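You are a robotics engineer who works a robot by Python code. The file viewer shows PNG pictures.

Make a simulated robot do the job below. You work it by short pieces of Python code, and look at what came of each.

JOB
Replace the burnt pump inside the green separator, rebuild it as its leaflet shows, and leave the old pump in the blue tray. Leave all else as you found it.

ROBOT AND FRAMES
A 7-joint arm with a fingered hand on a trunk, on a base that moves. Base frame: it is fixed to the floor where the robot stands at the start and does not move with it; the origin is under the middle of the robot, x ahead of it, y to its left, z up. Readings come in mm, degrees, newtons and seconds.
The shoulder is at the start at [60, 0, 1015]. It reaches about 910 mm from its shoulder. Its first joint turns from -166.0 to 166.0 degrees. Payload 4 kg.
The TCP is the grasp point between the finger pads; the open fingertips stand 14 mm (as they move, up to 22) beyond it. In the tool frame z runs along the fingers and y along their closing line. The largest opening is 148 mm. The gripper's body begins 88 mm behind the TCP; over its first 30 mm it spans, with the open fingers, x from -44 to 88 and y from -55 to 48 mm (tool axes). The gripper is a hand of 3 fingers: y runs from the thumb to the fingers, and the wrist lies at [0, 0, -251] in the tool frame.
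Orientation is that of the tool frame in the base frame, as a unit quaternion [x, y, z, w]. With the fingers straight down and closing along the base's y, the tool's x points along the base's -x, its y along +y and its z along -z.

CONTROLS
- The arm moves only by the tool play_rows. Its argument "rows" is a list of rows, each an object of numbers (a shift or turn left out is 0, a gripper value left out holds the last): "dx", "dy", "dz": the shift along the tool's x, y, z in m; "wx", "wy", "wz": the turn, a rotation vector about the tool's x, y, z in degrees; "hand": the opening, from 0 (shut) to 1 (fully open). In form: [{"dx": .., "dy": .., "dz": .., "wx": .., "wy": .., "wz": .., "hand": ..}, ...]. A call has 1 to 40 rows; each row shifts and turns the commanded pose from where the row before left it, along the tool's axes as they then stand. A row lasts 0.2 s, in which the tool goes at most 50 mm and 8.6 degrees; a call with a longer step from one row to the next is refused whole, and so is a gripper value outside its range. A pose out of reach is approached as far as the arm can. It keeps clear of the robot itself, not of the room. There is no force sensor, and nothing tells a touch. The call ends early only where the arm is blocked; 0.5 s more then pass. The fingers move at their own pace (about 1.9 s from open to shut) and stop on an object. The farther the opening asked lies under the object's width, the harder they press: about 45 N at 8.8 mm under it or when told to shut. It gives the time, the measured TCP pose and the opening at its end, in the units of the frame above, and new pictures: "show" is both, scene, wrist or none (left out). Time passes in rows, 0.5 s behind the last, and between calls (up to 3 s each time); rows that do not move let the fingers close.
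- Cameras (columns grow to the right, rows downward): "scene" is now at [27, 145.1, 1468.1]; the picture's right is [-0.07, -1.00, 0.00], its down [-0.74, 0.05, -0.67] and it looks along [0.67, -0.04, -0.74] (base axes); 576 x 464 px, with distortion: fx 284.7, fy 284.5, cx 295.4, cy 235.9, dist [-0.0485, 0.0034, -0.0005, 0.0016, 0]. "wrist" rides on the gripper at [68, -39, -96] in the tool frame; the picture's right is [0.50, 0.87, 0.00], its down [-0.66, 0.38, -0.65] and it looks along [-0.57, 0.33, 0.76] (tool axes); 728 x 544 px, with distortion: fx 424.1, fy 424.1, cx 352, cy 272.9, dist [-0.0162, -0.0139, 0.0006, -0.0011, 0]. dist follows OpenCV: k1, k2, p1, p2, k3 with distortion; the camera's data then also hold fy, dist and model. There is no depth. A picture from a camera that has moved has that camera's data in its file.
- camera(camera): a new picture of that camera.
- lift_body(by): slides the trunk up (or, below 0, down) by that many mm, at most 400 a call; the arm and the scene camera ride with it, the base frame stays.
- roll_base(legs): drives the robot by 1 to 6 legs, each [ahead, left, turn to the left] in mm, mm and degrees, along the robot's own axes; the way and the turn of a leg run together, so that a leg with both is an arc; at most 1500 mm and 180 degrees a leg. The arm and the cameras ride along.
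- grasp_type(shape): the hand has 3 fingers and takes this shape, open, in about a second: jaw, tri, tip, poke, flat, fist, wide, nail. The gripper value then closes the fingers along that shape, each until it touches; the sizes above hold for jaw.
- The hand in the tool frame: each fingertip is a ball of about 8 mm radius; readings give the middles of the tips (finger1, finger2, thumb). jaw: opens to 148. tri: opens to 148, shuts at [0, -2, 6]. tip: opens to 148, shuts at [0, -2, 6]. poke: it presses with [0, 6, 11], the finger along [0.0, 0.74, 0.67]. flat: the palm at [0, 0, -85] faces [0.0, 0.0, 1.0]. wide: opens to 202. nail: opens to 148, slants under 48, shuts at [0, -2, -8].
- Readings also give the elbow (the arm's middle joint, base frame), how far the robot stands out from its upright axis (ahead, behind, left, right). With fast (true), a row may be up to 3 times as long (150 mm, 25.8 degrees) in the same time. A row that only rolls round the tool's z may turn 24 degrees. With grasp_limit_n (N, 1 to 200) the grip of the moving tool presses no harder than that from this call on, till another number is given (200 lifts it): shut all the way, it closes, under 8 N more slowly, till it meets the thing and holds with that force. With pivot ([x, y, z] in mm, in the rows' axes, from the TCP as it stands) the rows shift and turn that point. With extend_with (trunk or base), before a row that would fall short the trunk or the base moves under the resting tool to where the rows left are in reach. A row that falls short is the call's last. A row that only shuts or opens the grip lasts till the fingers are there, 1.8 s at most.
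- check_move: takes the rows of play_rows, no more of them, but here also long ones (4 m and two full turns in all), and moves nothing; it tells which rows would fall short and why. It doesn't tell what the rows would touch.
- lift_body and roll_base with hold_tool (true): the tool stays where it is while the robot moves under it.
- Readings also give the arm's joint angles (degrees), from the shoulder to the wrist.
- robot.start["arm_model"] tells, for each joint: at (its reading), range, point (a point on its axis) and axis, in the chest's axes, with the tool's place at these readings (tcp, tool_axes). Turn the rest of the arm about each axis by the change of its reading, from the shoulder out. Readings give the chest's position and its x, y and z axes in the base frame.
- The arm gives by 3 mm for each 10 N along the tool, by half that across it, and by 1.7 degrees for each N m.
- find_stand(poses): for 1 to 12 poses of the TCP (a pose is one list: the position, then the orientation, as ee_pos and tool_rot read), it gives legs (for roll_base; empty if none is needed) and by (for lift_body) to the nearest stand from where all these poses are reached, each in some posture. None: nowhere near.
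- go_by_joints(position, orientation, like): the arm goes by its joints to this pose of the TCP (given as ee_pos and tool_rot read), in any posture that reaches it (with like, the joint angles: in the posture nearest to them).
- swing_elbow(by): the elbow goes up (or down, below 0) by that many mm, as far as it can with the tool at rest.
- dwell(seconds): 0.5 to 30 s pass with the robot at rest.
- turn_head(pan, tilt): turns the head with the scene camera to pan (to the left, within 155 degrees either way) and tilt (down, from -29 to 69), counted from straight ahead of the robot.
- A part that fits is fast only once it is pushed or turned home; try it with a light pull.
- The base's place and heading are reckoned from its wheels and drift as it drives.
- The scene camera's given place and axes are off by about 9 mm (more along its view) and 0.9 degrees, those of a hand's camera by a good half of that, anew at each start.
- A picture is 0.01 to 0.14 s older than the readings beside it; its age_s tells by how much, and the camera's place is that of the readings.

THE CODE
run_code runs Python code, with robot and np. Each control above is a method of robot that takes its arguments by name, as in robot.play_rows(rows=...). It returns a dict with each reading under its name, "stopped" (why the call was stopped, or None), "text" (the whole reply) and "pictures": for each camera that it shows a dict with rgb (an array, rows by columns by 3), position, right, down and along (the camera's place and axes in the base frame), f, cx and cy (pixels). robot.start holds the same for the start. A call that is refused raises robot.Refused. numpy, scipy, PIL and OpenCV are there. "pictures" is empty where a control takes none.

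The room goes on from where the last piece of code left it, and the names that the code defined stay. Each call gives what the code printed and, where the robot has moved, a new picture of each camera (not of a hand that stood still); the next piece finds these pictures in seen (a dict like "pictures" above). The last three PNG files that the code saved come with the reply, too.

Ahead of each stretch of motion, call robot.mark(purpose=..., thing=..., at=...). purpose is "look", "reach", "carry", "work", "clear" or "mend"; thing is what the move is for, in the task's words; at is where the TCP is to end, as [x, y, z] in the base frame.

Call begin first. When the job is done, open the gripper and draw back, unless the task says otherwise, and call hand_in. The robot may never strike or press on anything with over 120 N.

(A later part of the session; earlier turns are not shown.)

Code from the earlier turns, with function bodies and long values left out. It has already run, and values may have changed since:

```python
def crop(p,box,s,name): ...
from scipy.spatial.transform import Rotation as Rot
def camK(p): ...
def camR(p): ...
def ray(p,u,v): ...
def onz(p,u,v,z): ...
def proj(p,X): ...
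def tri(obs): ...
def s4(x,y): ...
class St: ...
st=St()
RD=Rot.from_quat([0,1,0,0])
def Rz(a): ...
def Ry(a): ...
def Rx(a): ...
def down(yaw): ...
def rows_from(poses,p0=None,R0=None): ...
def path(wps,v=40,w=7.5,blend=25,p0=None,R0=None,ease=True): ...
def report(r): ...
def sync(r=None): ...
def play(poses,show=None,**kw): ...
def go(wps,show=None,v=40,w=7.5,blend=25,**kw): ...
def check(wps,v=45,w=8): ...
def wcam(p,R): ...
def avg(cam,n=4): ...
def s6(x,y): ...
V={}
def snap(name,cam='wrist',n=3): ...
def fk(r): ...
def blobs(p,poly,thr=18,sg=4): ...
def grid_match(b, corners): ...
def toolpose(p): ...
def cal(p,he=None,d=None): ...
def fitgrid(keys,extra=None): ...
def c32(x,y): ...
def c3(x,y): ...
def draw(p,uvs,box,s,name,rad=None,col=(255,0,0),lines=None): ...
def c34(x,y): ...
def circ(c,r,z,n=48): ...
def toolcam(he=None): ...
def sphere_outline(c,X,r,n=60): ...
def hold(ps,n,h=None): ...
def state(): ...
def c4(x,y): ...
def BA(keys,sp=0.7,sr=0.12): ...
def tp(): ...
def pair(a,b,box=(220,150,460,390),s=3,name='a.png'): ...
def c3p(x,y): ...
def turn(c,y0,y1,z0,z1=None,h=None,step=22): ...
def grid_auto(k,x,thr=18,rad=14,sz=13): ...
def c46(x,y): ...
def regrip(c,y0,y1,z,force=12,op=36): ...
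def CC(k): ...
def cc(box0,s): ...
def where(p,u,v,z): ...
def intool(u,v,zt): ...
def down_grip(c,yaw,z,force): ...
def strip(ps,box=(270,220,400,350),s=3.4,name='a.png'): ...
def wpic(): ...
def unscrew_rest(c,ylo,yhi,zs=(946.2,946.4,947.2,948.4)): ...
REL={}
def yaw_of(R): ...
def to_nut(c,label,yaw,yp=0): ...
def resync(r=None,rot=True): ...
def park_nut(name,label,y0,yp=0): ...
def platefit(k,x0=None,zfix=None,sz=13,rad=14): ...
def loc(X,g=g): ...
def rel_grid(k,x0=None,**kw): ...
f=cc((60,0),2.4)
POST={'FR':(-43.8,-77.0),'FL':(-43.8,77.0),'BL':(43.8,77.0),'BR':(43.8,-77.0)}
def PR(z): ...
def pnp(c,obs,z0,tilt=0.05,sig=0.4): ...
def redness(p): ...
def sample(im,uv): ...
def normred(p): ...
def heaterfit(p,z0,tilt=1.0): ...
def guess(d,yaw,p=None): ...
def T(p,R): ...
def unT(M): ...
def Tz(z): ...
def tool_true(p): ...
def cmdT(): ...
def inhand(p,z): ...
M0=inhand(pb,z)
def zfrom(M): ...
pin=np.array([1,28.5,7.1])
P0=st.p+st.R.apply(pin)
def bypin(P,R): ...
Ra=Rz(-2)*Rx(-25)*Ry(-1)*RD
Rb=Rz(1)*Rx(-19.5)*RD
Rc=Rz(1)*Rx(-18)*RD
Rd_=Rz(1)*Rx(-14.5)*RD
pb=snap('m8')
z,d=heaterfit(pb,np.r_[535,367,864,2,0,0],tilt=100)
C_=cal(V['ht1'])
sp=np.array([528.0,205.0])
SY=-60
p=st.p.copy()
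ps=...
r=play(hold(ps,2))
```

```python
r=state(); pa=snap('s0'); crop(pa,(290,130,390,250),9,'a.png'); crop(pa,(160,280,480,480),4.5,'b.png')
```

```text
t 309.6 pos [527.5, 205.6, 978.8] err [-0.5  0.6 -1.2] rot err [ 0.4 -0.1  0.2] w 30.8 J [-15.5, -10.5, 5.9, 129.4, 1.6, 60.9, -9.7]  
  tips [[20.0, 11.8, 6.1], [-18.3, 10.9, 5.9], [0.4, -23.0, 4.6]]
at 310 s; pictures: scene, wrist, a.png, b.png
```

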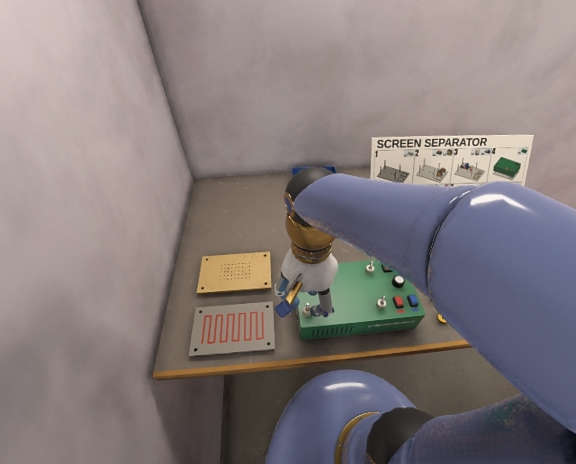

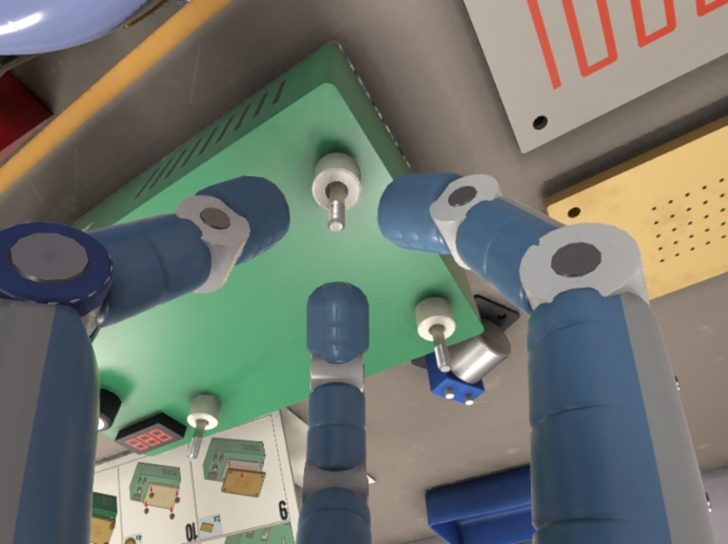

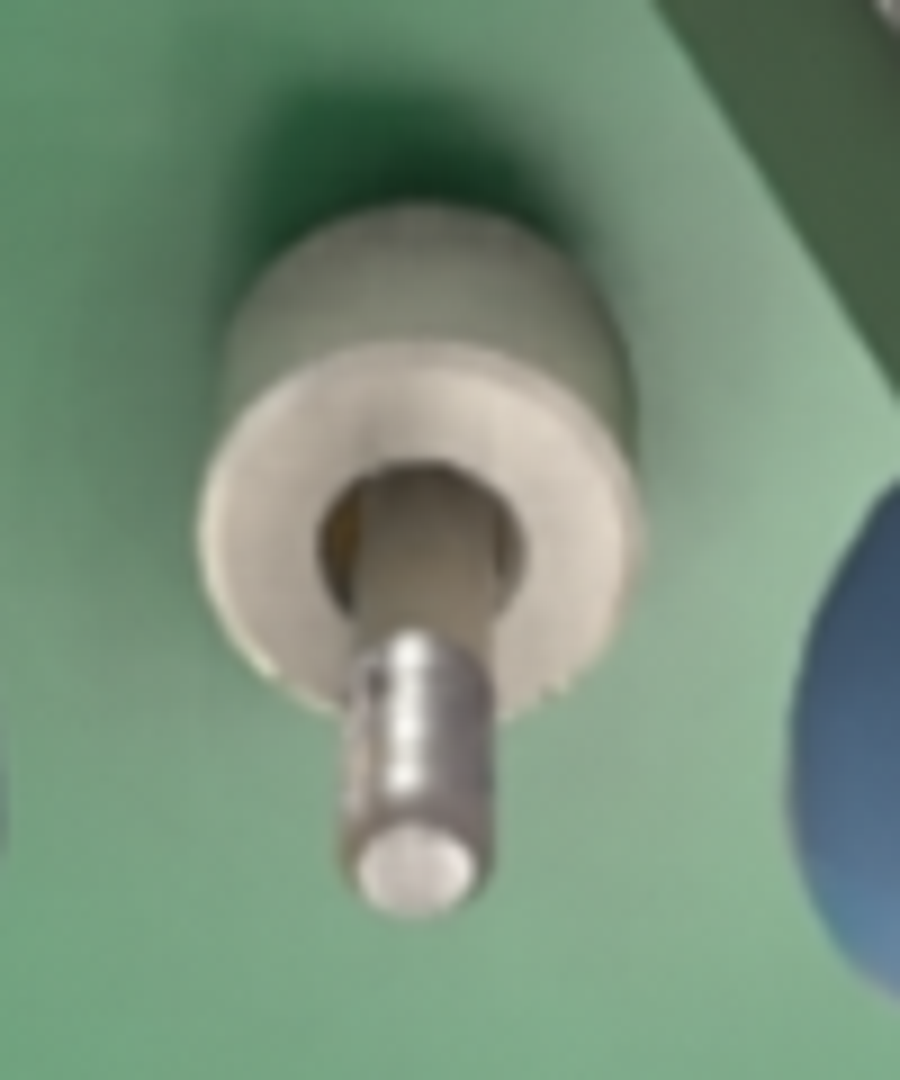

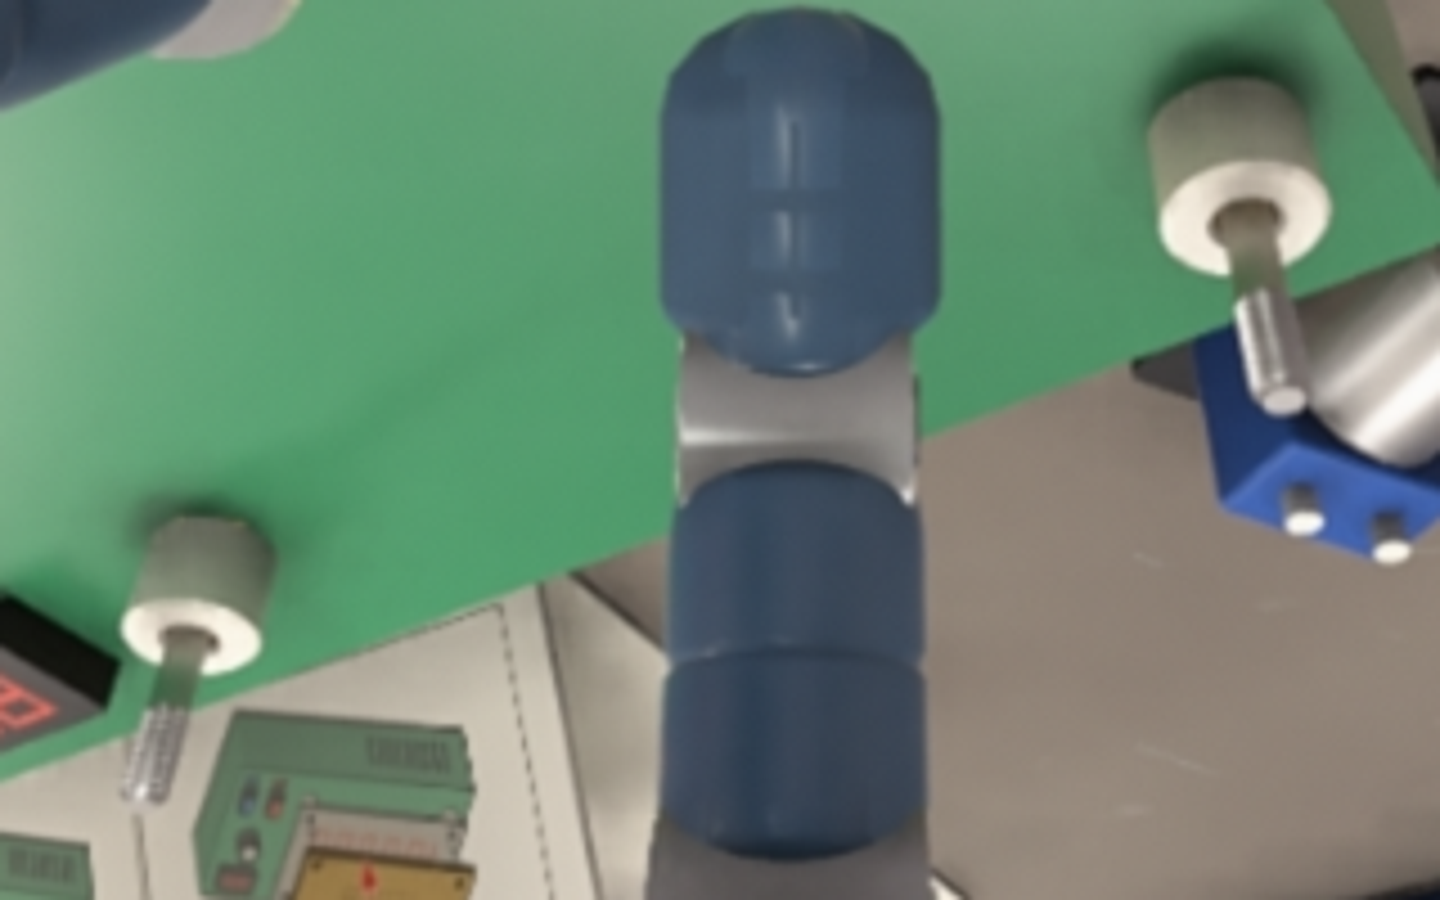

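```python
fa=cc((290,130),9); fb=cc((160,280),4.5); Ca=cal(pa)
sep=pnp(Ca,[((*POST['FL'],0),fa(416,870)),((*POST['BL'],0),fb(1283,398)),((*POST['BR'],0),fb(142,795))],[575,128,959,2.4],tilt=0.15)
t=toolpose(pa)[0]; FLp=sep[:3]+PR(sep).apply([*POST['FL'],0]); print('FL',FLp,'from TCP',FLp-t)
def zon(c,uv,xy):
    o,d=ray(c,*uv); s=((np.array(xy)-o[:2])@d[:2])/(d[:2]@d[:2]); return o+s*d
top=zon(Ca,fa(421,540),FLp[:2]); print('spacer top',top, 'dia',np.linalg.norm(onz(Ca,*fa(196,540),top[2])-onz(Ca,*fa(646,540),top[2])),'hole',np.linalg.norm(onz(Ca,*fa(318,545),top[2])-onz(Ca,*fa(525,545),top[2])))
draw(pa,[],(290,130,390,250),9,'a.png',lines=[proj(Ca,circ(FLp,9.5,top[2])),proj(Ca,circ(FLp,9.5,top[2]-14)),proj(Ca,circ(FLp,3,sep[2]-1))])
```

```text
pnp [577.01 130.4  958.35   2.3    0.32  -0.04] res px 0.51
FL [530.1 205.6 958.7] from TCP [  2.9  -0.5 -20.6]
spacer top [530.  205.3 934.7] dia 18.352849564227558 hole 8.449964074450273
at 310 s; pictures: a.png
```

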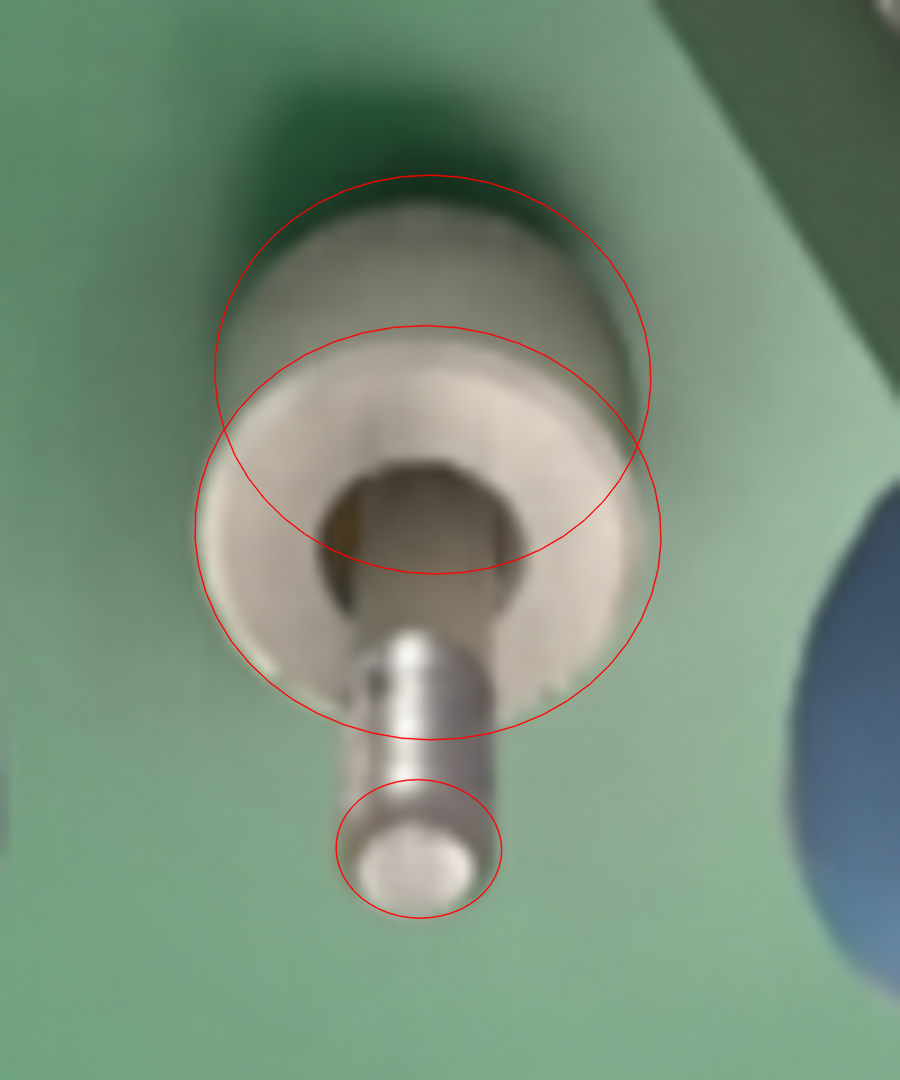

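```python
a,b=toolpose(pa); st.R=Rot.from_rotvec((b*st.R.inv()).as_rotvec()*0.8)*st.R
SP={'FL':(674,-110),'BL':(674,-156),'BR':(636,-156),'FR':(598,-156)}
SG={}
def pick_spacer(name,label,off):
    g=st.p+[off[0],off[1],off[2]-22.0]; SG[name]=g.copy(); robot.mark(purpose='reach',thing=label,at=g.tolist())
    play(hold(path([(g+[0,0,25],down(SY),None,14),(g,down(SY),None,10)],blend=3),1))
    r=play(hold(hold([],1,0.0),2),grasp_limit_n=7); print('  tips',r['fingertips']); p1=snap('sg'+name)
    q=SP[name]; robot.mark(purpose='carry',thing=label,at=[q[0],q[1],866])
    r=play(path([(g+[0,0,46],down(SY),None)],v=10)); print('  tips',r['fingertips']); p2=snap('sl'+name); return p1,p2
p1,p2=pick_spacer('FL','front left spacer',FLp-t); pair(p1,p2,box=(240,150,440,350),s=4)
```

```text
t 311.0 pos [530.8, 204.4, 937.2] err [-0.1 -0.1 -0.2] rot err [-0.2  0.1 -0.3] w 30.8 J [-15.3, -6.1, 6.4, 133.6, 0.7, 52.6, -8.4]  
t 312.5 pos [530.7, 204.4, 937.3] err [-0.2 -0.1 -0.1] rot err [-0.2  0.1 -0.3] w 15.5 J [-15.3, -6.1, 6.4, 133.6, 0.7, 52.5, -8.4]  
  tips [[11.9, 7.2, 4.8], [-10.9, 7.2, 5.1], [-0.1, -15.1, 4.6]]
t 314.0 pos [528.8, 205.1, 983.2] err [-2.1  0.6 -0.2] rot err [-0.2  0.1 -0.3] w 14.9 J [-15.2, -10.3, 6.1, 128.6, 1.1, 61.7, -9.0]  
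  tips [[11.9, 7.2, 4.8], [-11.4, 7.3, 5.5], [-0.1, -15.1, 4.6]]
at 314 s; pictures: scene, wrist, a.png
```

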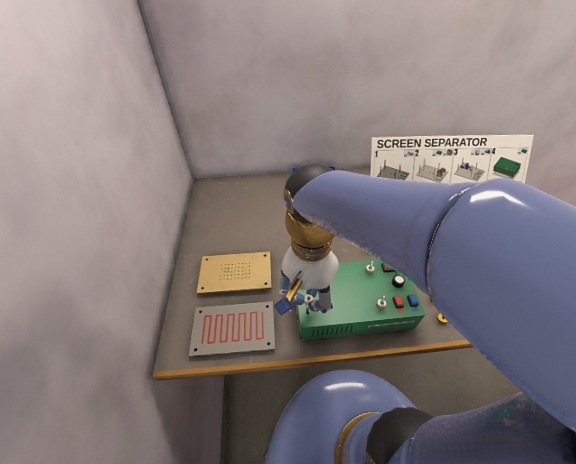

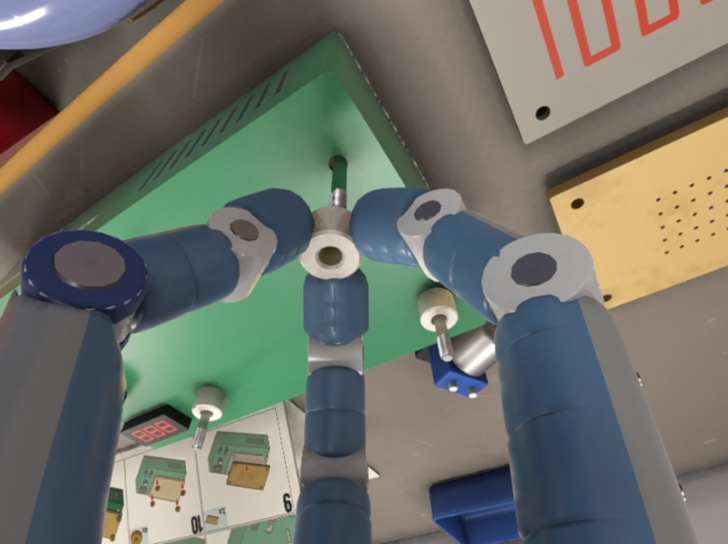

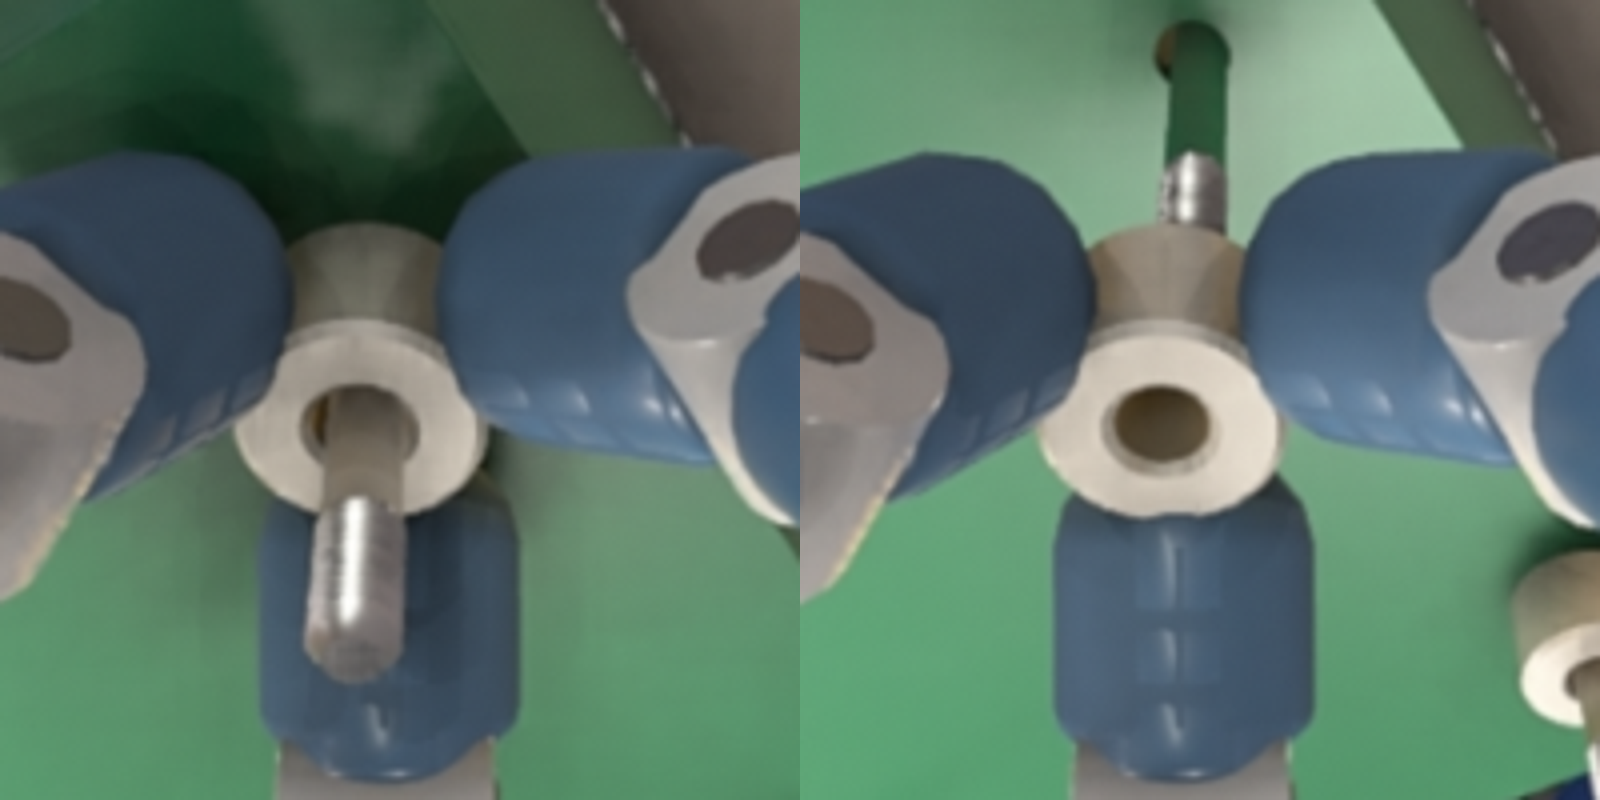

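```python
def park_spacer(name,label):
    q=SP[name]; p=st.p.copy()
    go([([p[0]+2,p[1]-8,997],down(SY),None,20),([q[0],q[1]+10,995],down(SY),None,45),([q[0],q[1],890],down(SY),None,36),([q[0],q[1],865.8],down(SY),None,8)],blend=25)
    robot.mark(purpose='clear',thing=label,at=[q[0],q[1],900])
    play(hold([],1,30/202)); REL['s'+name]=snap('rels'+name); tp()
def to_post(name,label,z=980):
    c=sep[:3]+PR(sep).apply([*POST[name],0]); q=st.p.copy(); robot.mark(purpose='reach',thing=label,at=[c[0],c[1],937])
    play(hold(path([([q[0],q[1],950],down(SY),None,35),([q[0],q[1]+30,998],down(SY),None,38),([c[0],c[1],998],down(SY),None,45),([c[0],c[1],z],down(SY),None,9)],blend=25),1))
    tp(); p=snap('hov'+name); uv=proj(cal(p),[c]); draw(p,uv,(290,130,390,250),8,'a.png'); return p
f8=cc((290,130),8)
park_spacer('FL','front left spacer'); pa=to_post('BL','back left spacer'); crop(REL['sFL'],(140,100,520,400),2.5,'b.png')
```

```text
t 317.5 pos [672.4, -111.9, 866.7] err [-1.6 -1.9  0.9] rot err [-0.2  0.1 -0.3] w 14.5 J [12.6, 27.9, -19.4, 104.2, 11.6, 49.9, -67.1]  
t 318.8 pos [672.4, -111.8, 866.9] err [-1.6 -1.8  1.1] rot err [-0.2  0.1 -0.3] w 29.2 J [12.6, 27.9, -19.4, 104.2, 11.6, 49.9, -67.1]  
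  cam-tool [ 672.7 -111.5  866.4] cmd [ 674.  -110.   865.8] rot err [-0.1 -0.  -0.4]
t 322.2 pos [617.0, 207.4, 979.2] err [-0.7 -1.7 -0.8] rot err [-0.2  0.1 -0.3] w 29.6 J [-18.8, 3.9, -1.3, 114.3, 0.0, 61.8, -12.1]  
  cam-tool [617.1 209.  977.7] cmd [617.7 209.1 980. ] rot err [-0.1  0.1 -0.4]
at 322 s; pictures: scene, wrist, a.png, b.png
```

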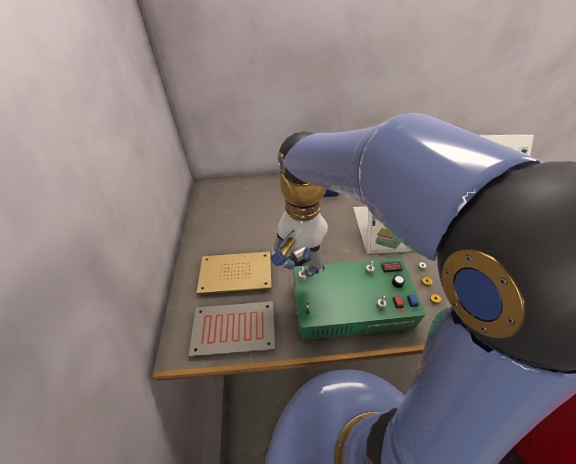

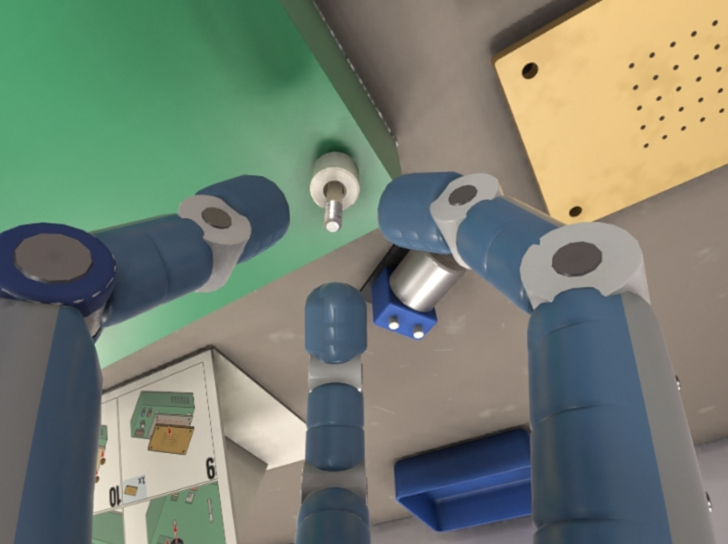

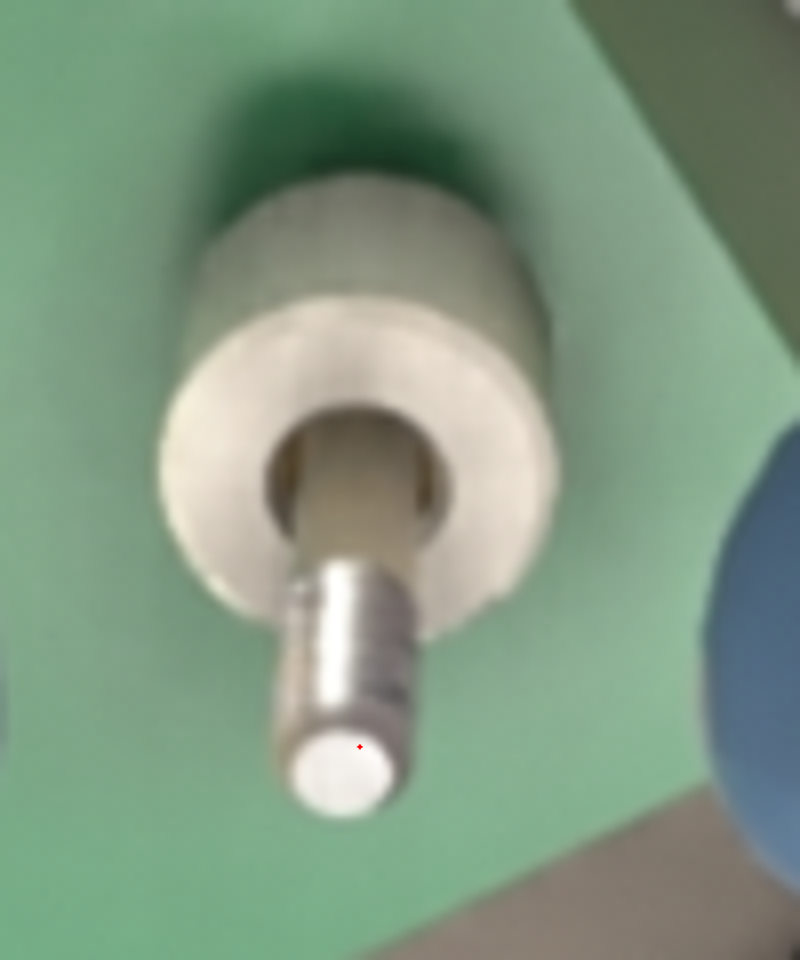

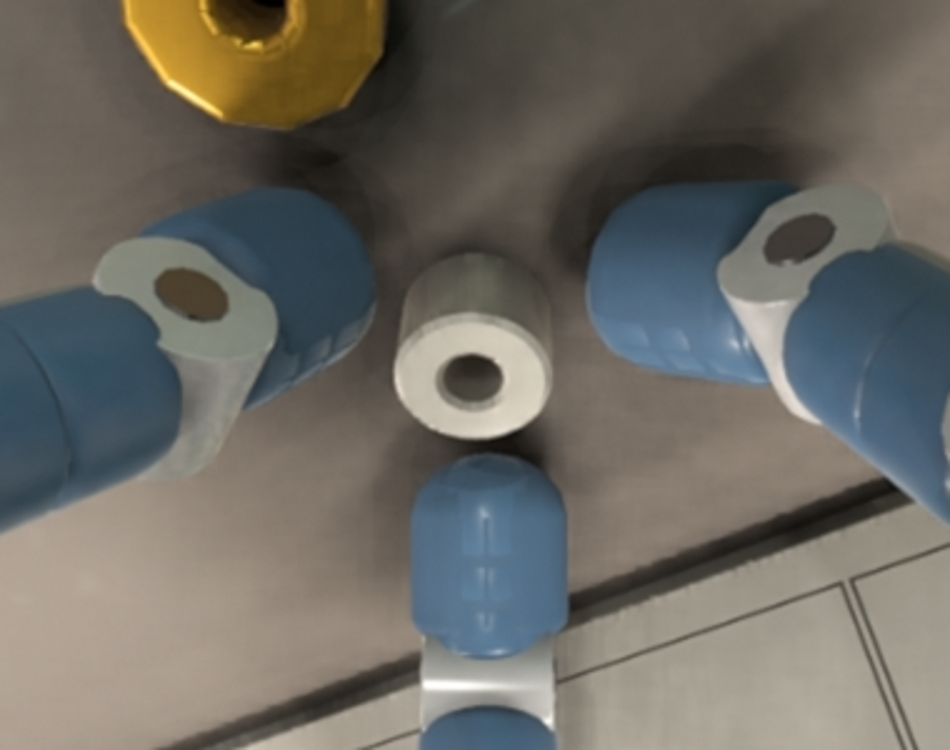

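```python
X,off=where(pa,*f8(343,773),958.3); print(X,off)
p1,p2=pick_spacer('BL','back left spacer',off)
w=st.last['gripper_width']; assert 10<w<19,w
park_spacer('BL','back left spacer'); pa=to_post('BR','back right spacer'); strip([p1,p2,REL['sBL']],box=(240,150,440,350),s=2.6,name='b.png')
```

```text
[618.7 207.7 958.3] [  1.6  -1.3 -19.4]
t 323.5 pos [618.8, 207.8, 938.3] err [-0.5 -0.  -0.3] rot err [-0.3  0.2 -0.3] w 29.6 J [-18.4, 7.2, -1.3, 118.2, 0.0, 54.7, -12.5]  
t 325.0 pos [618.7, 207.7, 938.5] err [-0.6 -0.1 -0.1] rot err [-0.2  0.1 -0.3] w 13.2 J [-18.4, 7.2, -1.3, 118.2, 0.0, 54.7, -12.5]  
  tips [[12.1, 8.5, 5.7], [-11.0, 6.8, 5.8], [0.2, -14.7, 5.1]]
t 326.6 pos [618.7, 206.7, 982.5] err [-0.6 -1.1 -2.1] rot err [-0.2  0.1 -0.3] w 13.1 J [-18.3, 3.9, -1.2, 113.6, 0.0, 62.6, -12.4]  
  tips [[12.1, 8.5, 5.7], [-12.4, 6.6, 6.3], [0.2, -14.9, 5.9]]
t 330.1 pos [672.2, -156.2, 866.3] err [-1.8 -0.2  0.5] rot err [-0.2  0.1 -0.3] w 12.7 J [17.5, 31.4, -20.1, 98.5, 12.9, 52.4, -72.5]  
t 331.3 pos [672.1, -156.3, 866.5] err [-1.9 -0.3  0.7] rot err [-0.2  0.1 -0.3] w 28.3 J [17.5, 31.4, -20.2, 98.5, 12.9, 52.4, -72.5]  
  cam-tool [ 671.3 -157.2  866.6] cmd [ 674.  -156.   865.8] rot err [-0.1  0.  -0.3]
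t 334.1 pos [621.2, 54.1, 978.9] err [-2.7 -1.1 -1.1] rot err [-0.2  0.1 -0.3] w 28.1 J [-4.6, 2.5, -12.2, 115.9, 0.4, 61.7, -37.4]  
  cam-tool [621.1  55.7 979.6] cmd [623.9  55.2 980. ] rot err [-0.1  0.  -0.4]
at 334 s; pictures: scene, wrist, a.png, b.png
```

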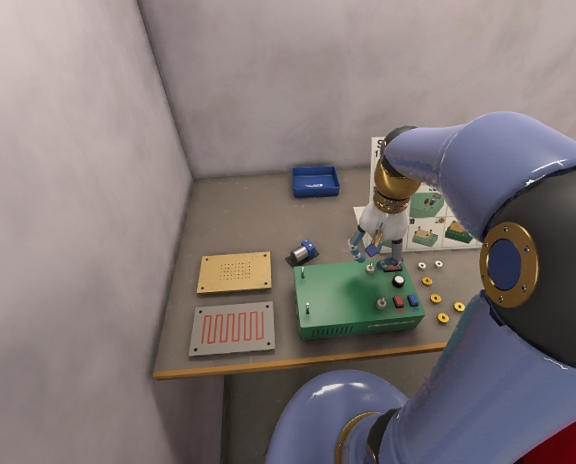

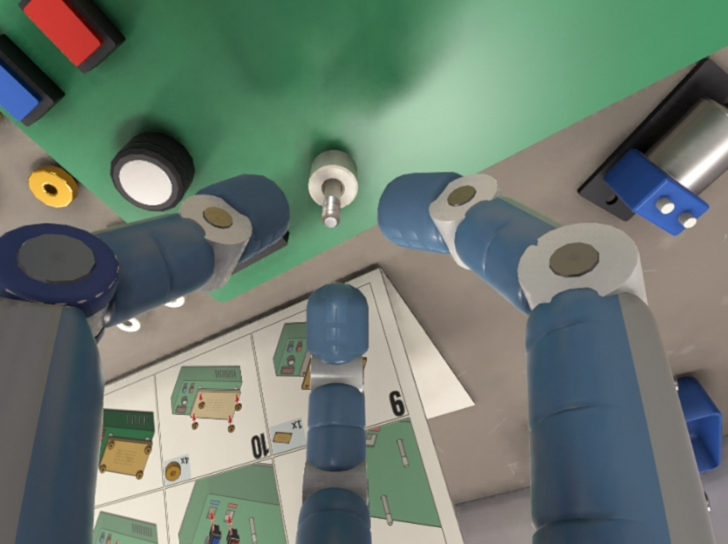

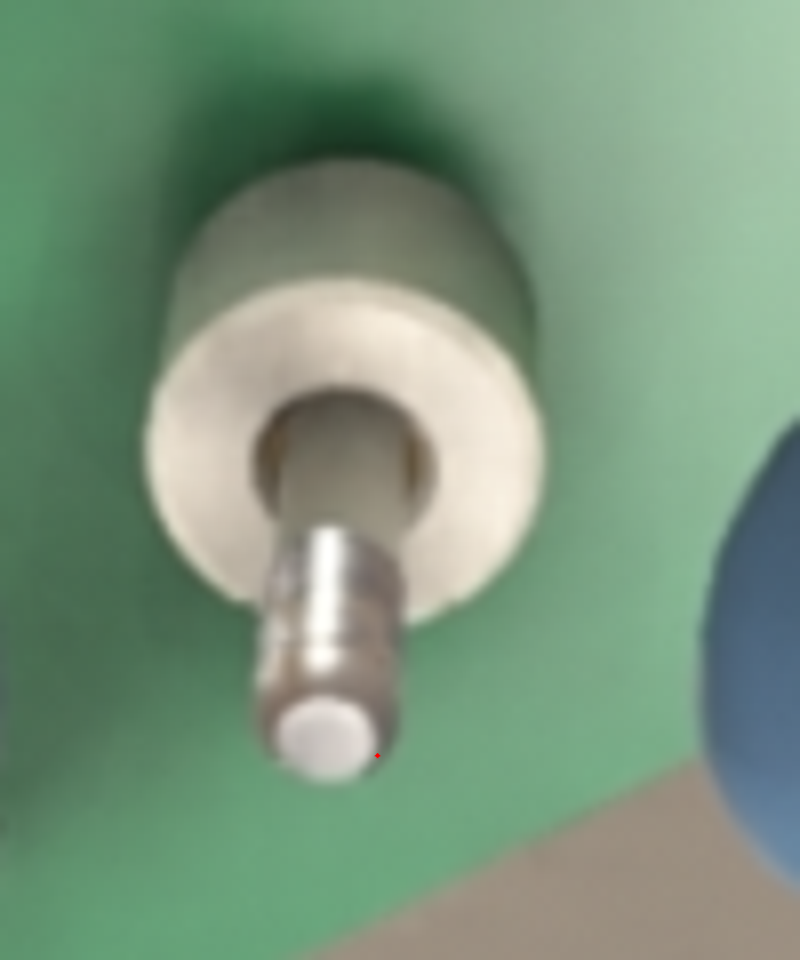

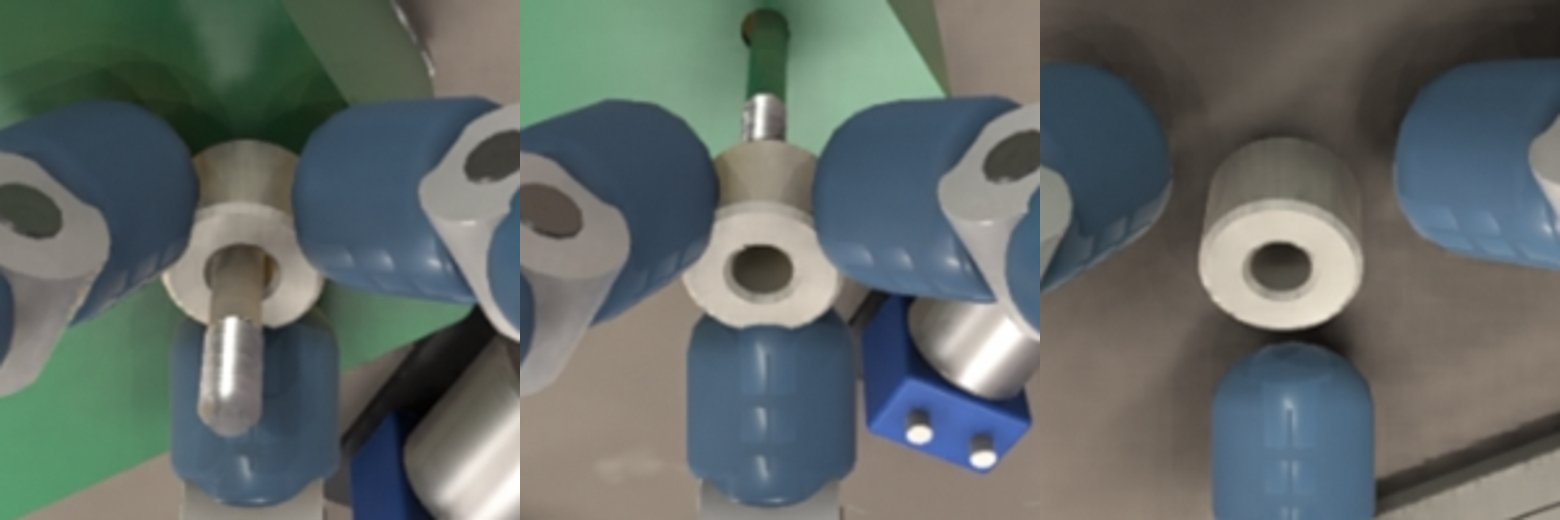

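```python
X,off=where(pa,*f8(327,740),958.3); print(X,off)
p1,p2=pick_spacer('BR','back right spacer',off)
w=st.last['gripper_width']; assert 10<w<19,w
park_spacer('BR','back right spacer'); pa=to_post('FR','front right spacer'); strip([p1,p2,REL['sBR']],box=(240,150,440,350),s=2.6,name='b.png')
```

```text
[622.   54.  958.3] [  1.   -1.7 -21.3]
t 335.6 pos [623.8, 51.1, 935.8] err [-1.  -2.4 -0.9] rot err [-0.2  0.1 -0.3] w 28.1 J [-3.9, 6.2, -12.3, 120.0, 1.4, 54.0, -38.8]  
t 336.9 pos [623.7, 51.0, 936.2] err [-1.1 -2.5 -0.5] rot err [-0.3  0.2 -0.3] w 10.2 J [-3.9, 6.2, -12.3, 119.9, 1.4, 54.1, -38.8]  
  tips [[12.3, 7.1, 6.5], [-10.0, 7.4, 6.0], [-0.3, -14.7, 6.9]]
t 338.5 pos [623.0, 53.0, 982.4] err [-1.8 -0.5 -0.3] rot err [-0.2  0.1 -0.3] w 10.6 J [-4.1, 2.7, -12.1, 115.1, 0.5, 62.3, -37.8]  
  tips [[12.3, 7.1, 6.5], [-12.4, 6.3, 6.1], [-0.3, -14.7, 6.9]]
t 341.5 pos [633.5, -157.8, 867.1] err [-2.5 -1.8  1.3] rot err [-0.2  0.1 -0.3] w 11.4 J [17.2, 27.1, -22.9, 106.1, 13.3, 49.4, -76.2]  
t 342.7 pos [633.5, -157.9, 867.4] err [-2.5 -1.9  1.6] rot err [-0.2  0.1 -0.3] w 31.5 J [17.2, 27.1, -22.9, 106.1, 13.3, 49.3, -76.2]  
  cam-tool [ 633.4 -157.4  866.6] cmd [ 636.  -156.   865.8] rot err [-0.2  0.  -0.3]
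t 345.4 pos [534.6, 51.4, 979.0] err [-1.7 -0.3 -1. ] rot err [-0.2  0.1 -0.3] w 31.1 J [-2.1, -12.1, -11.0, 130.8, -2.8, 61.1, -36.9]  
  cam-tool [535.   51.1 979.5] cmd [536.3  51.7 980. ] rot err [-0.1  0.  -0.3]
at 345 s; pictures: scene, wrist, a.png, b.png
```

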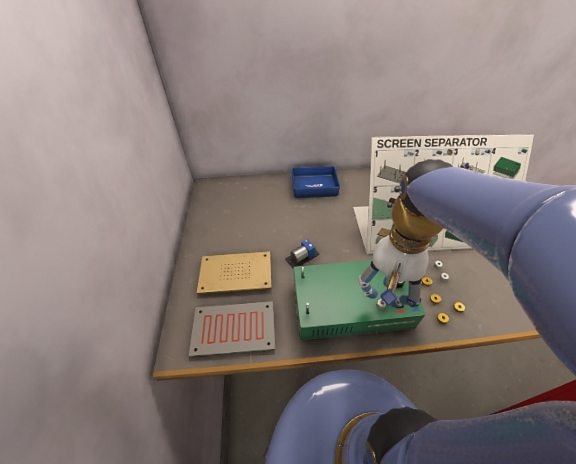

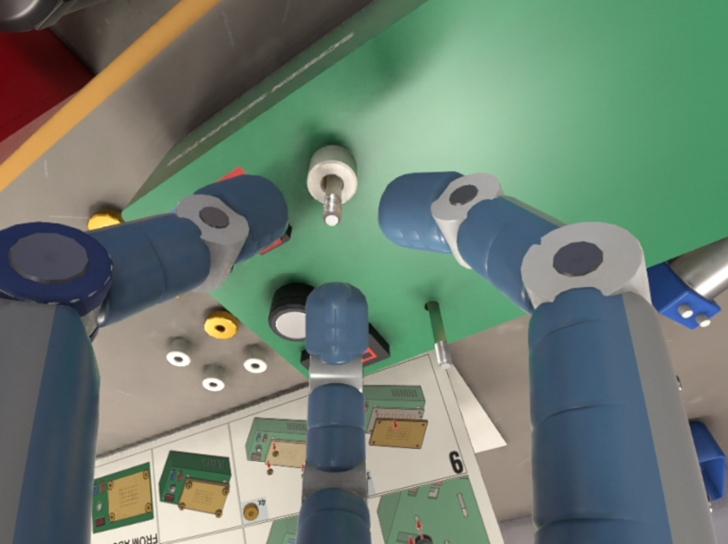

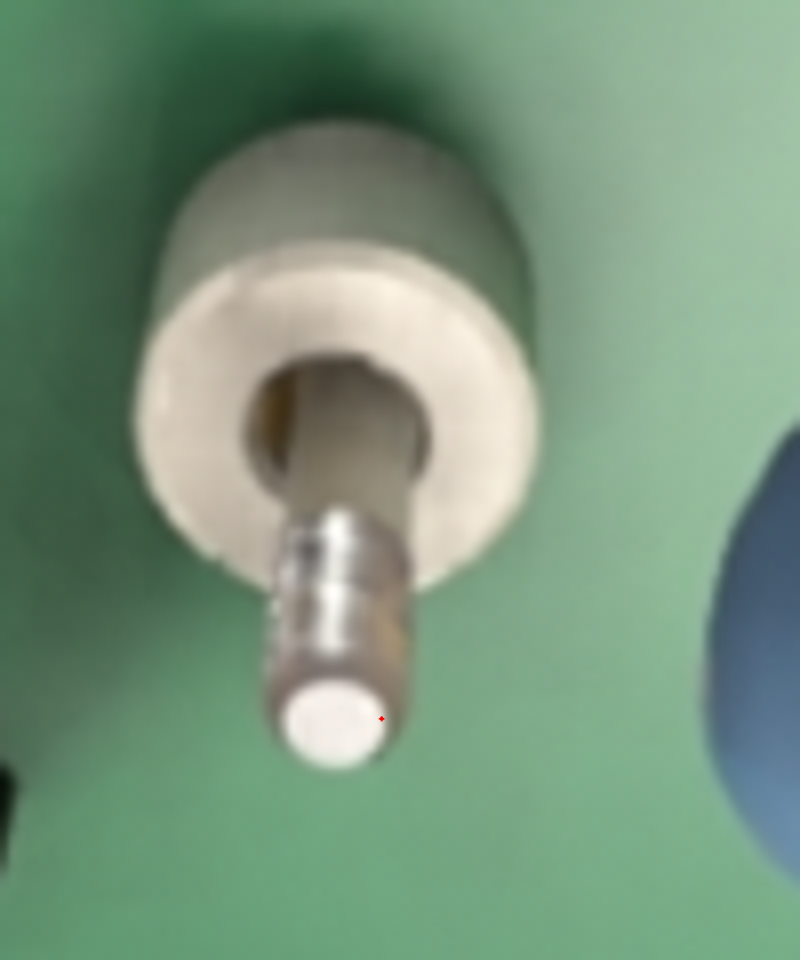

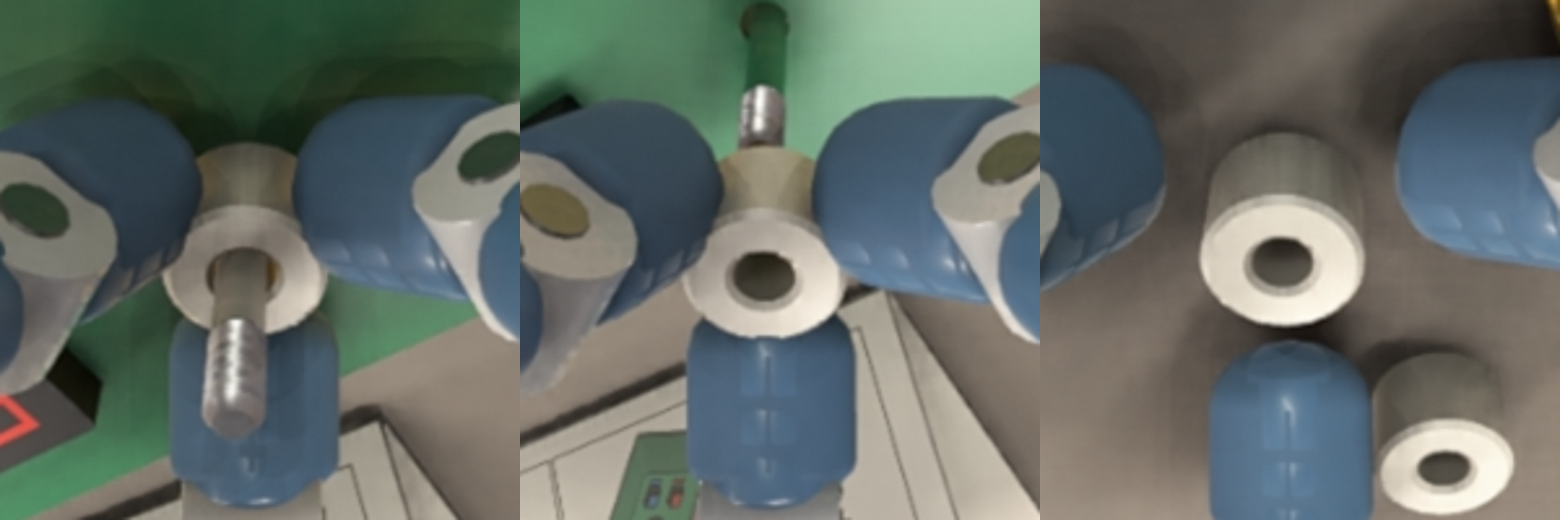

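```python
X,off=where(pa,*f8(334,724),958.3); print(X,off)
p1,p2=pick_spacer('FR','front right spacer',off)
w=st.last['gripper_width']; assert 9<w<19,w
park_spacer('FR','front right spacer')
sep=np.array([575.7,129.2,958.3,2.35,0,0])
hg=sep[:3]+Rz(sep[3]).apply([0,-76,0]); hg[2]=975; print(hg)
robot.mark(purpose='reach',thing='housing',at=[hg[0],hg[1],910])
q=st.p.copy()
ps=path([([q[0],q[1],950],down(SY+5),None,35),([q[0]-3,q[1]+35,1000],down(SY+20),1.0,35),(hg+[0,0,22],down(0),None,35),(hg,down(2.35),None,8)],blend=25)
r=play(hold(ps,1)); print(r['fingertips']); tp(); pa=snap('ho0'); strip([p1,p2,REL['sFR']],box=(240,150,440,350),s=2.6,name='b.png'); crop(pa,(0,0,728,544),2,'a.png')
```

```text
[535.4  50.1 958.3] [  0.4  -1.  -21.2]
t 346.7 pos [535.0, 51.1, 937.2] err [-1.8  0.4  0.4] rot err [-0.3  0.2 -0.3] w 31.1 J [-2.0, -8.1, -11.7, 135.4, -2.2, 52.6, -37.8]  
t 348.4 pos [534.8, 51.2, 937.4] err [-2.   0.5  0.6] rot err [-0.2  0.1 -0.3] w 12.8 J [-2.0, -8.2, -11.6, 135.5, -2.3, 52.6, -37.8]  
  tips [[11.7, 7.9, 6.4], [-11.8, 7.6, 6.2], [-0.2, -14.6, 6.1]]
t 350.0 pos [534.9, 51.4, 983.1] err [-1.9  0.7  0.3] rot err [-0.2  0.1 -0.3] w 12.9 J [-1.9, -12.3, -11.0, 130.3, -2.8, 61.8, -37.1]  
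  tips [[12.5, 6.6, 5.6], [-11.6, 6.3, 5.6], [-0.2, -14.6, 6.1]]
t 353.0 pos [596.2, -157.1, 866.1] err [-1.8 -1.1  0.3] rot err [-0.2  0.1 -0.3] w 13.1 J [16.0, 23.4, -27.0, 113.0, 14.1, 46.7, -80.4]  
t 354.4 pos [596.2, -157.0, 866.3] err [-1.8 -1.   0.5] rot err [-0.2  0.1 -0.3] w 29.0 J [16.0, 23.3, -27.0, 113.0, 14.1, 46.7, -80.4]  
  cam-tool [ 595.7 -159.2  867.4] cmd [ 598.  -156.   865.8] rot err [-0.2  0.1 -0.4]
[578.8  53.3 975. ]
t 357.7 pos [578.3, 53.0, 974.7] err [-0.5 -0.3 -0.3] rot err [-0.3  0.2 -0.4] w 201.6 J [-2.7, -4.4, -10.8, 124.2, -1.3, 60.2, -99.4]  
[[95.0, 54.4, -11.3], [-94.2, 55.5, -12.2], [-0.3, -108.8, -14.0]]
  cam-tool [577.3  52.4 974.3] cmd [578.8  53.3 975. ] rot err [-0.2  0.2 -0.4]
at 358 s; pictures: scene, wrist, b.png, a.png
```

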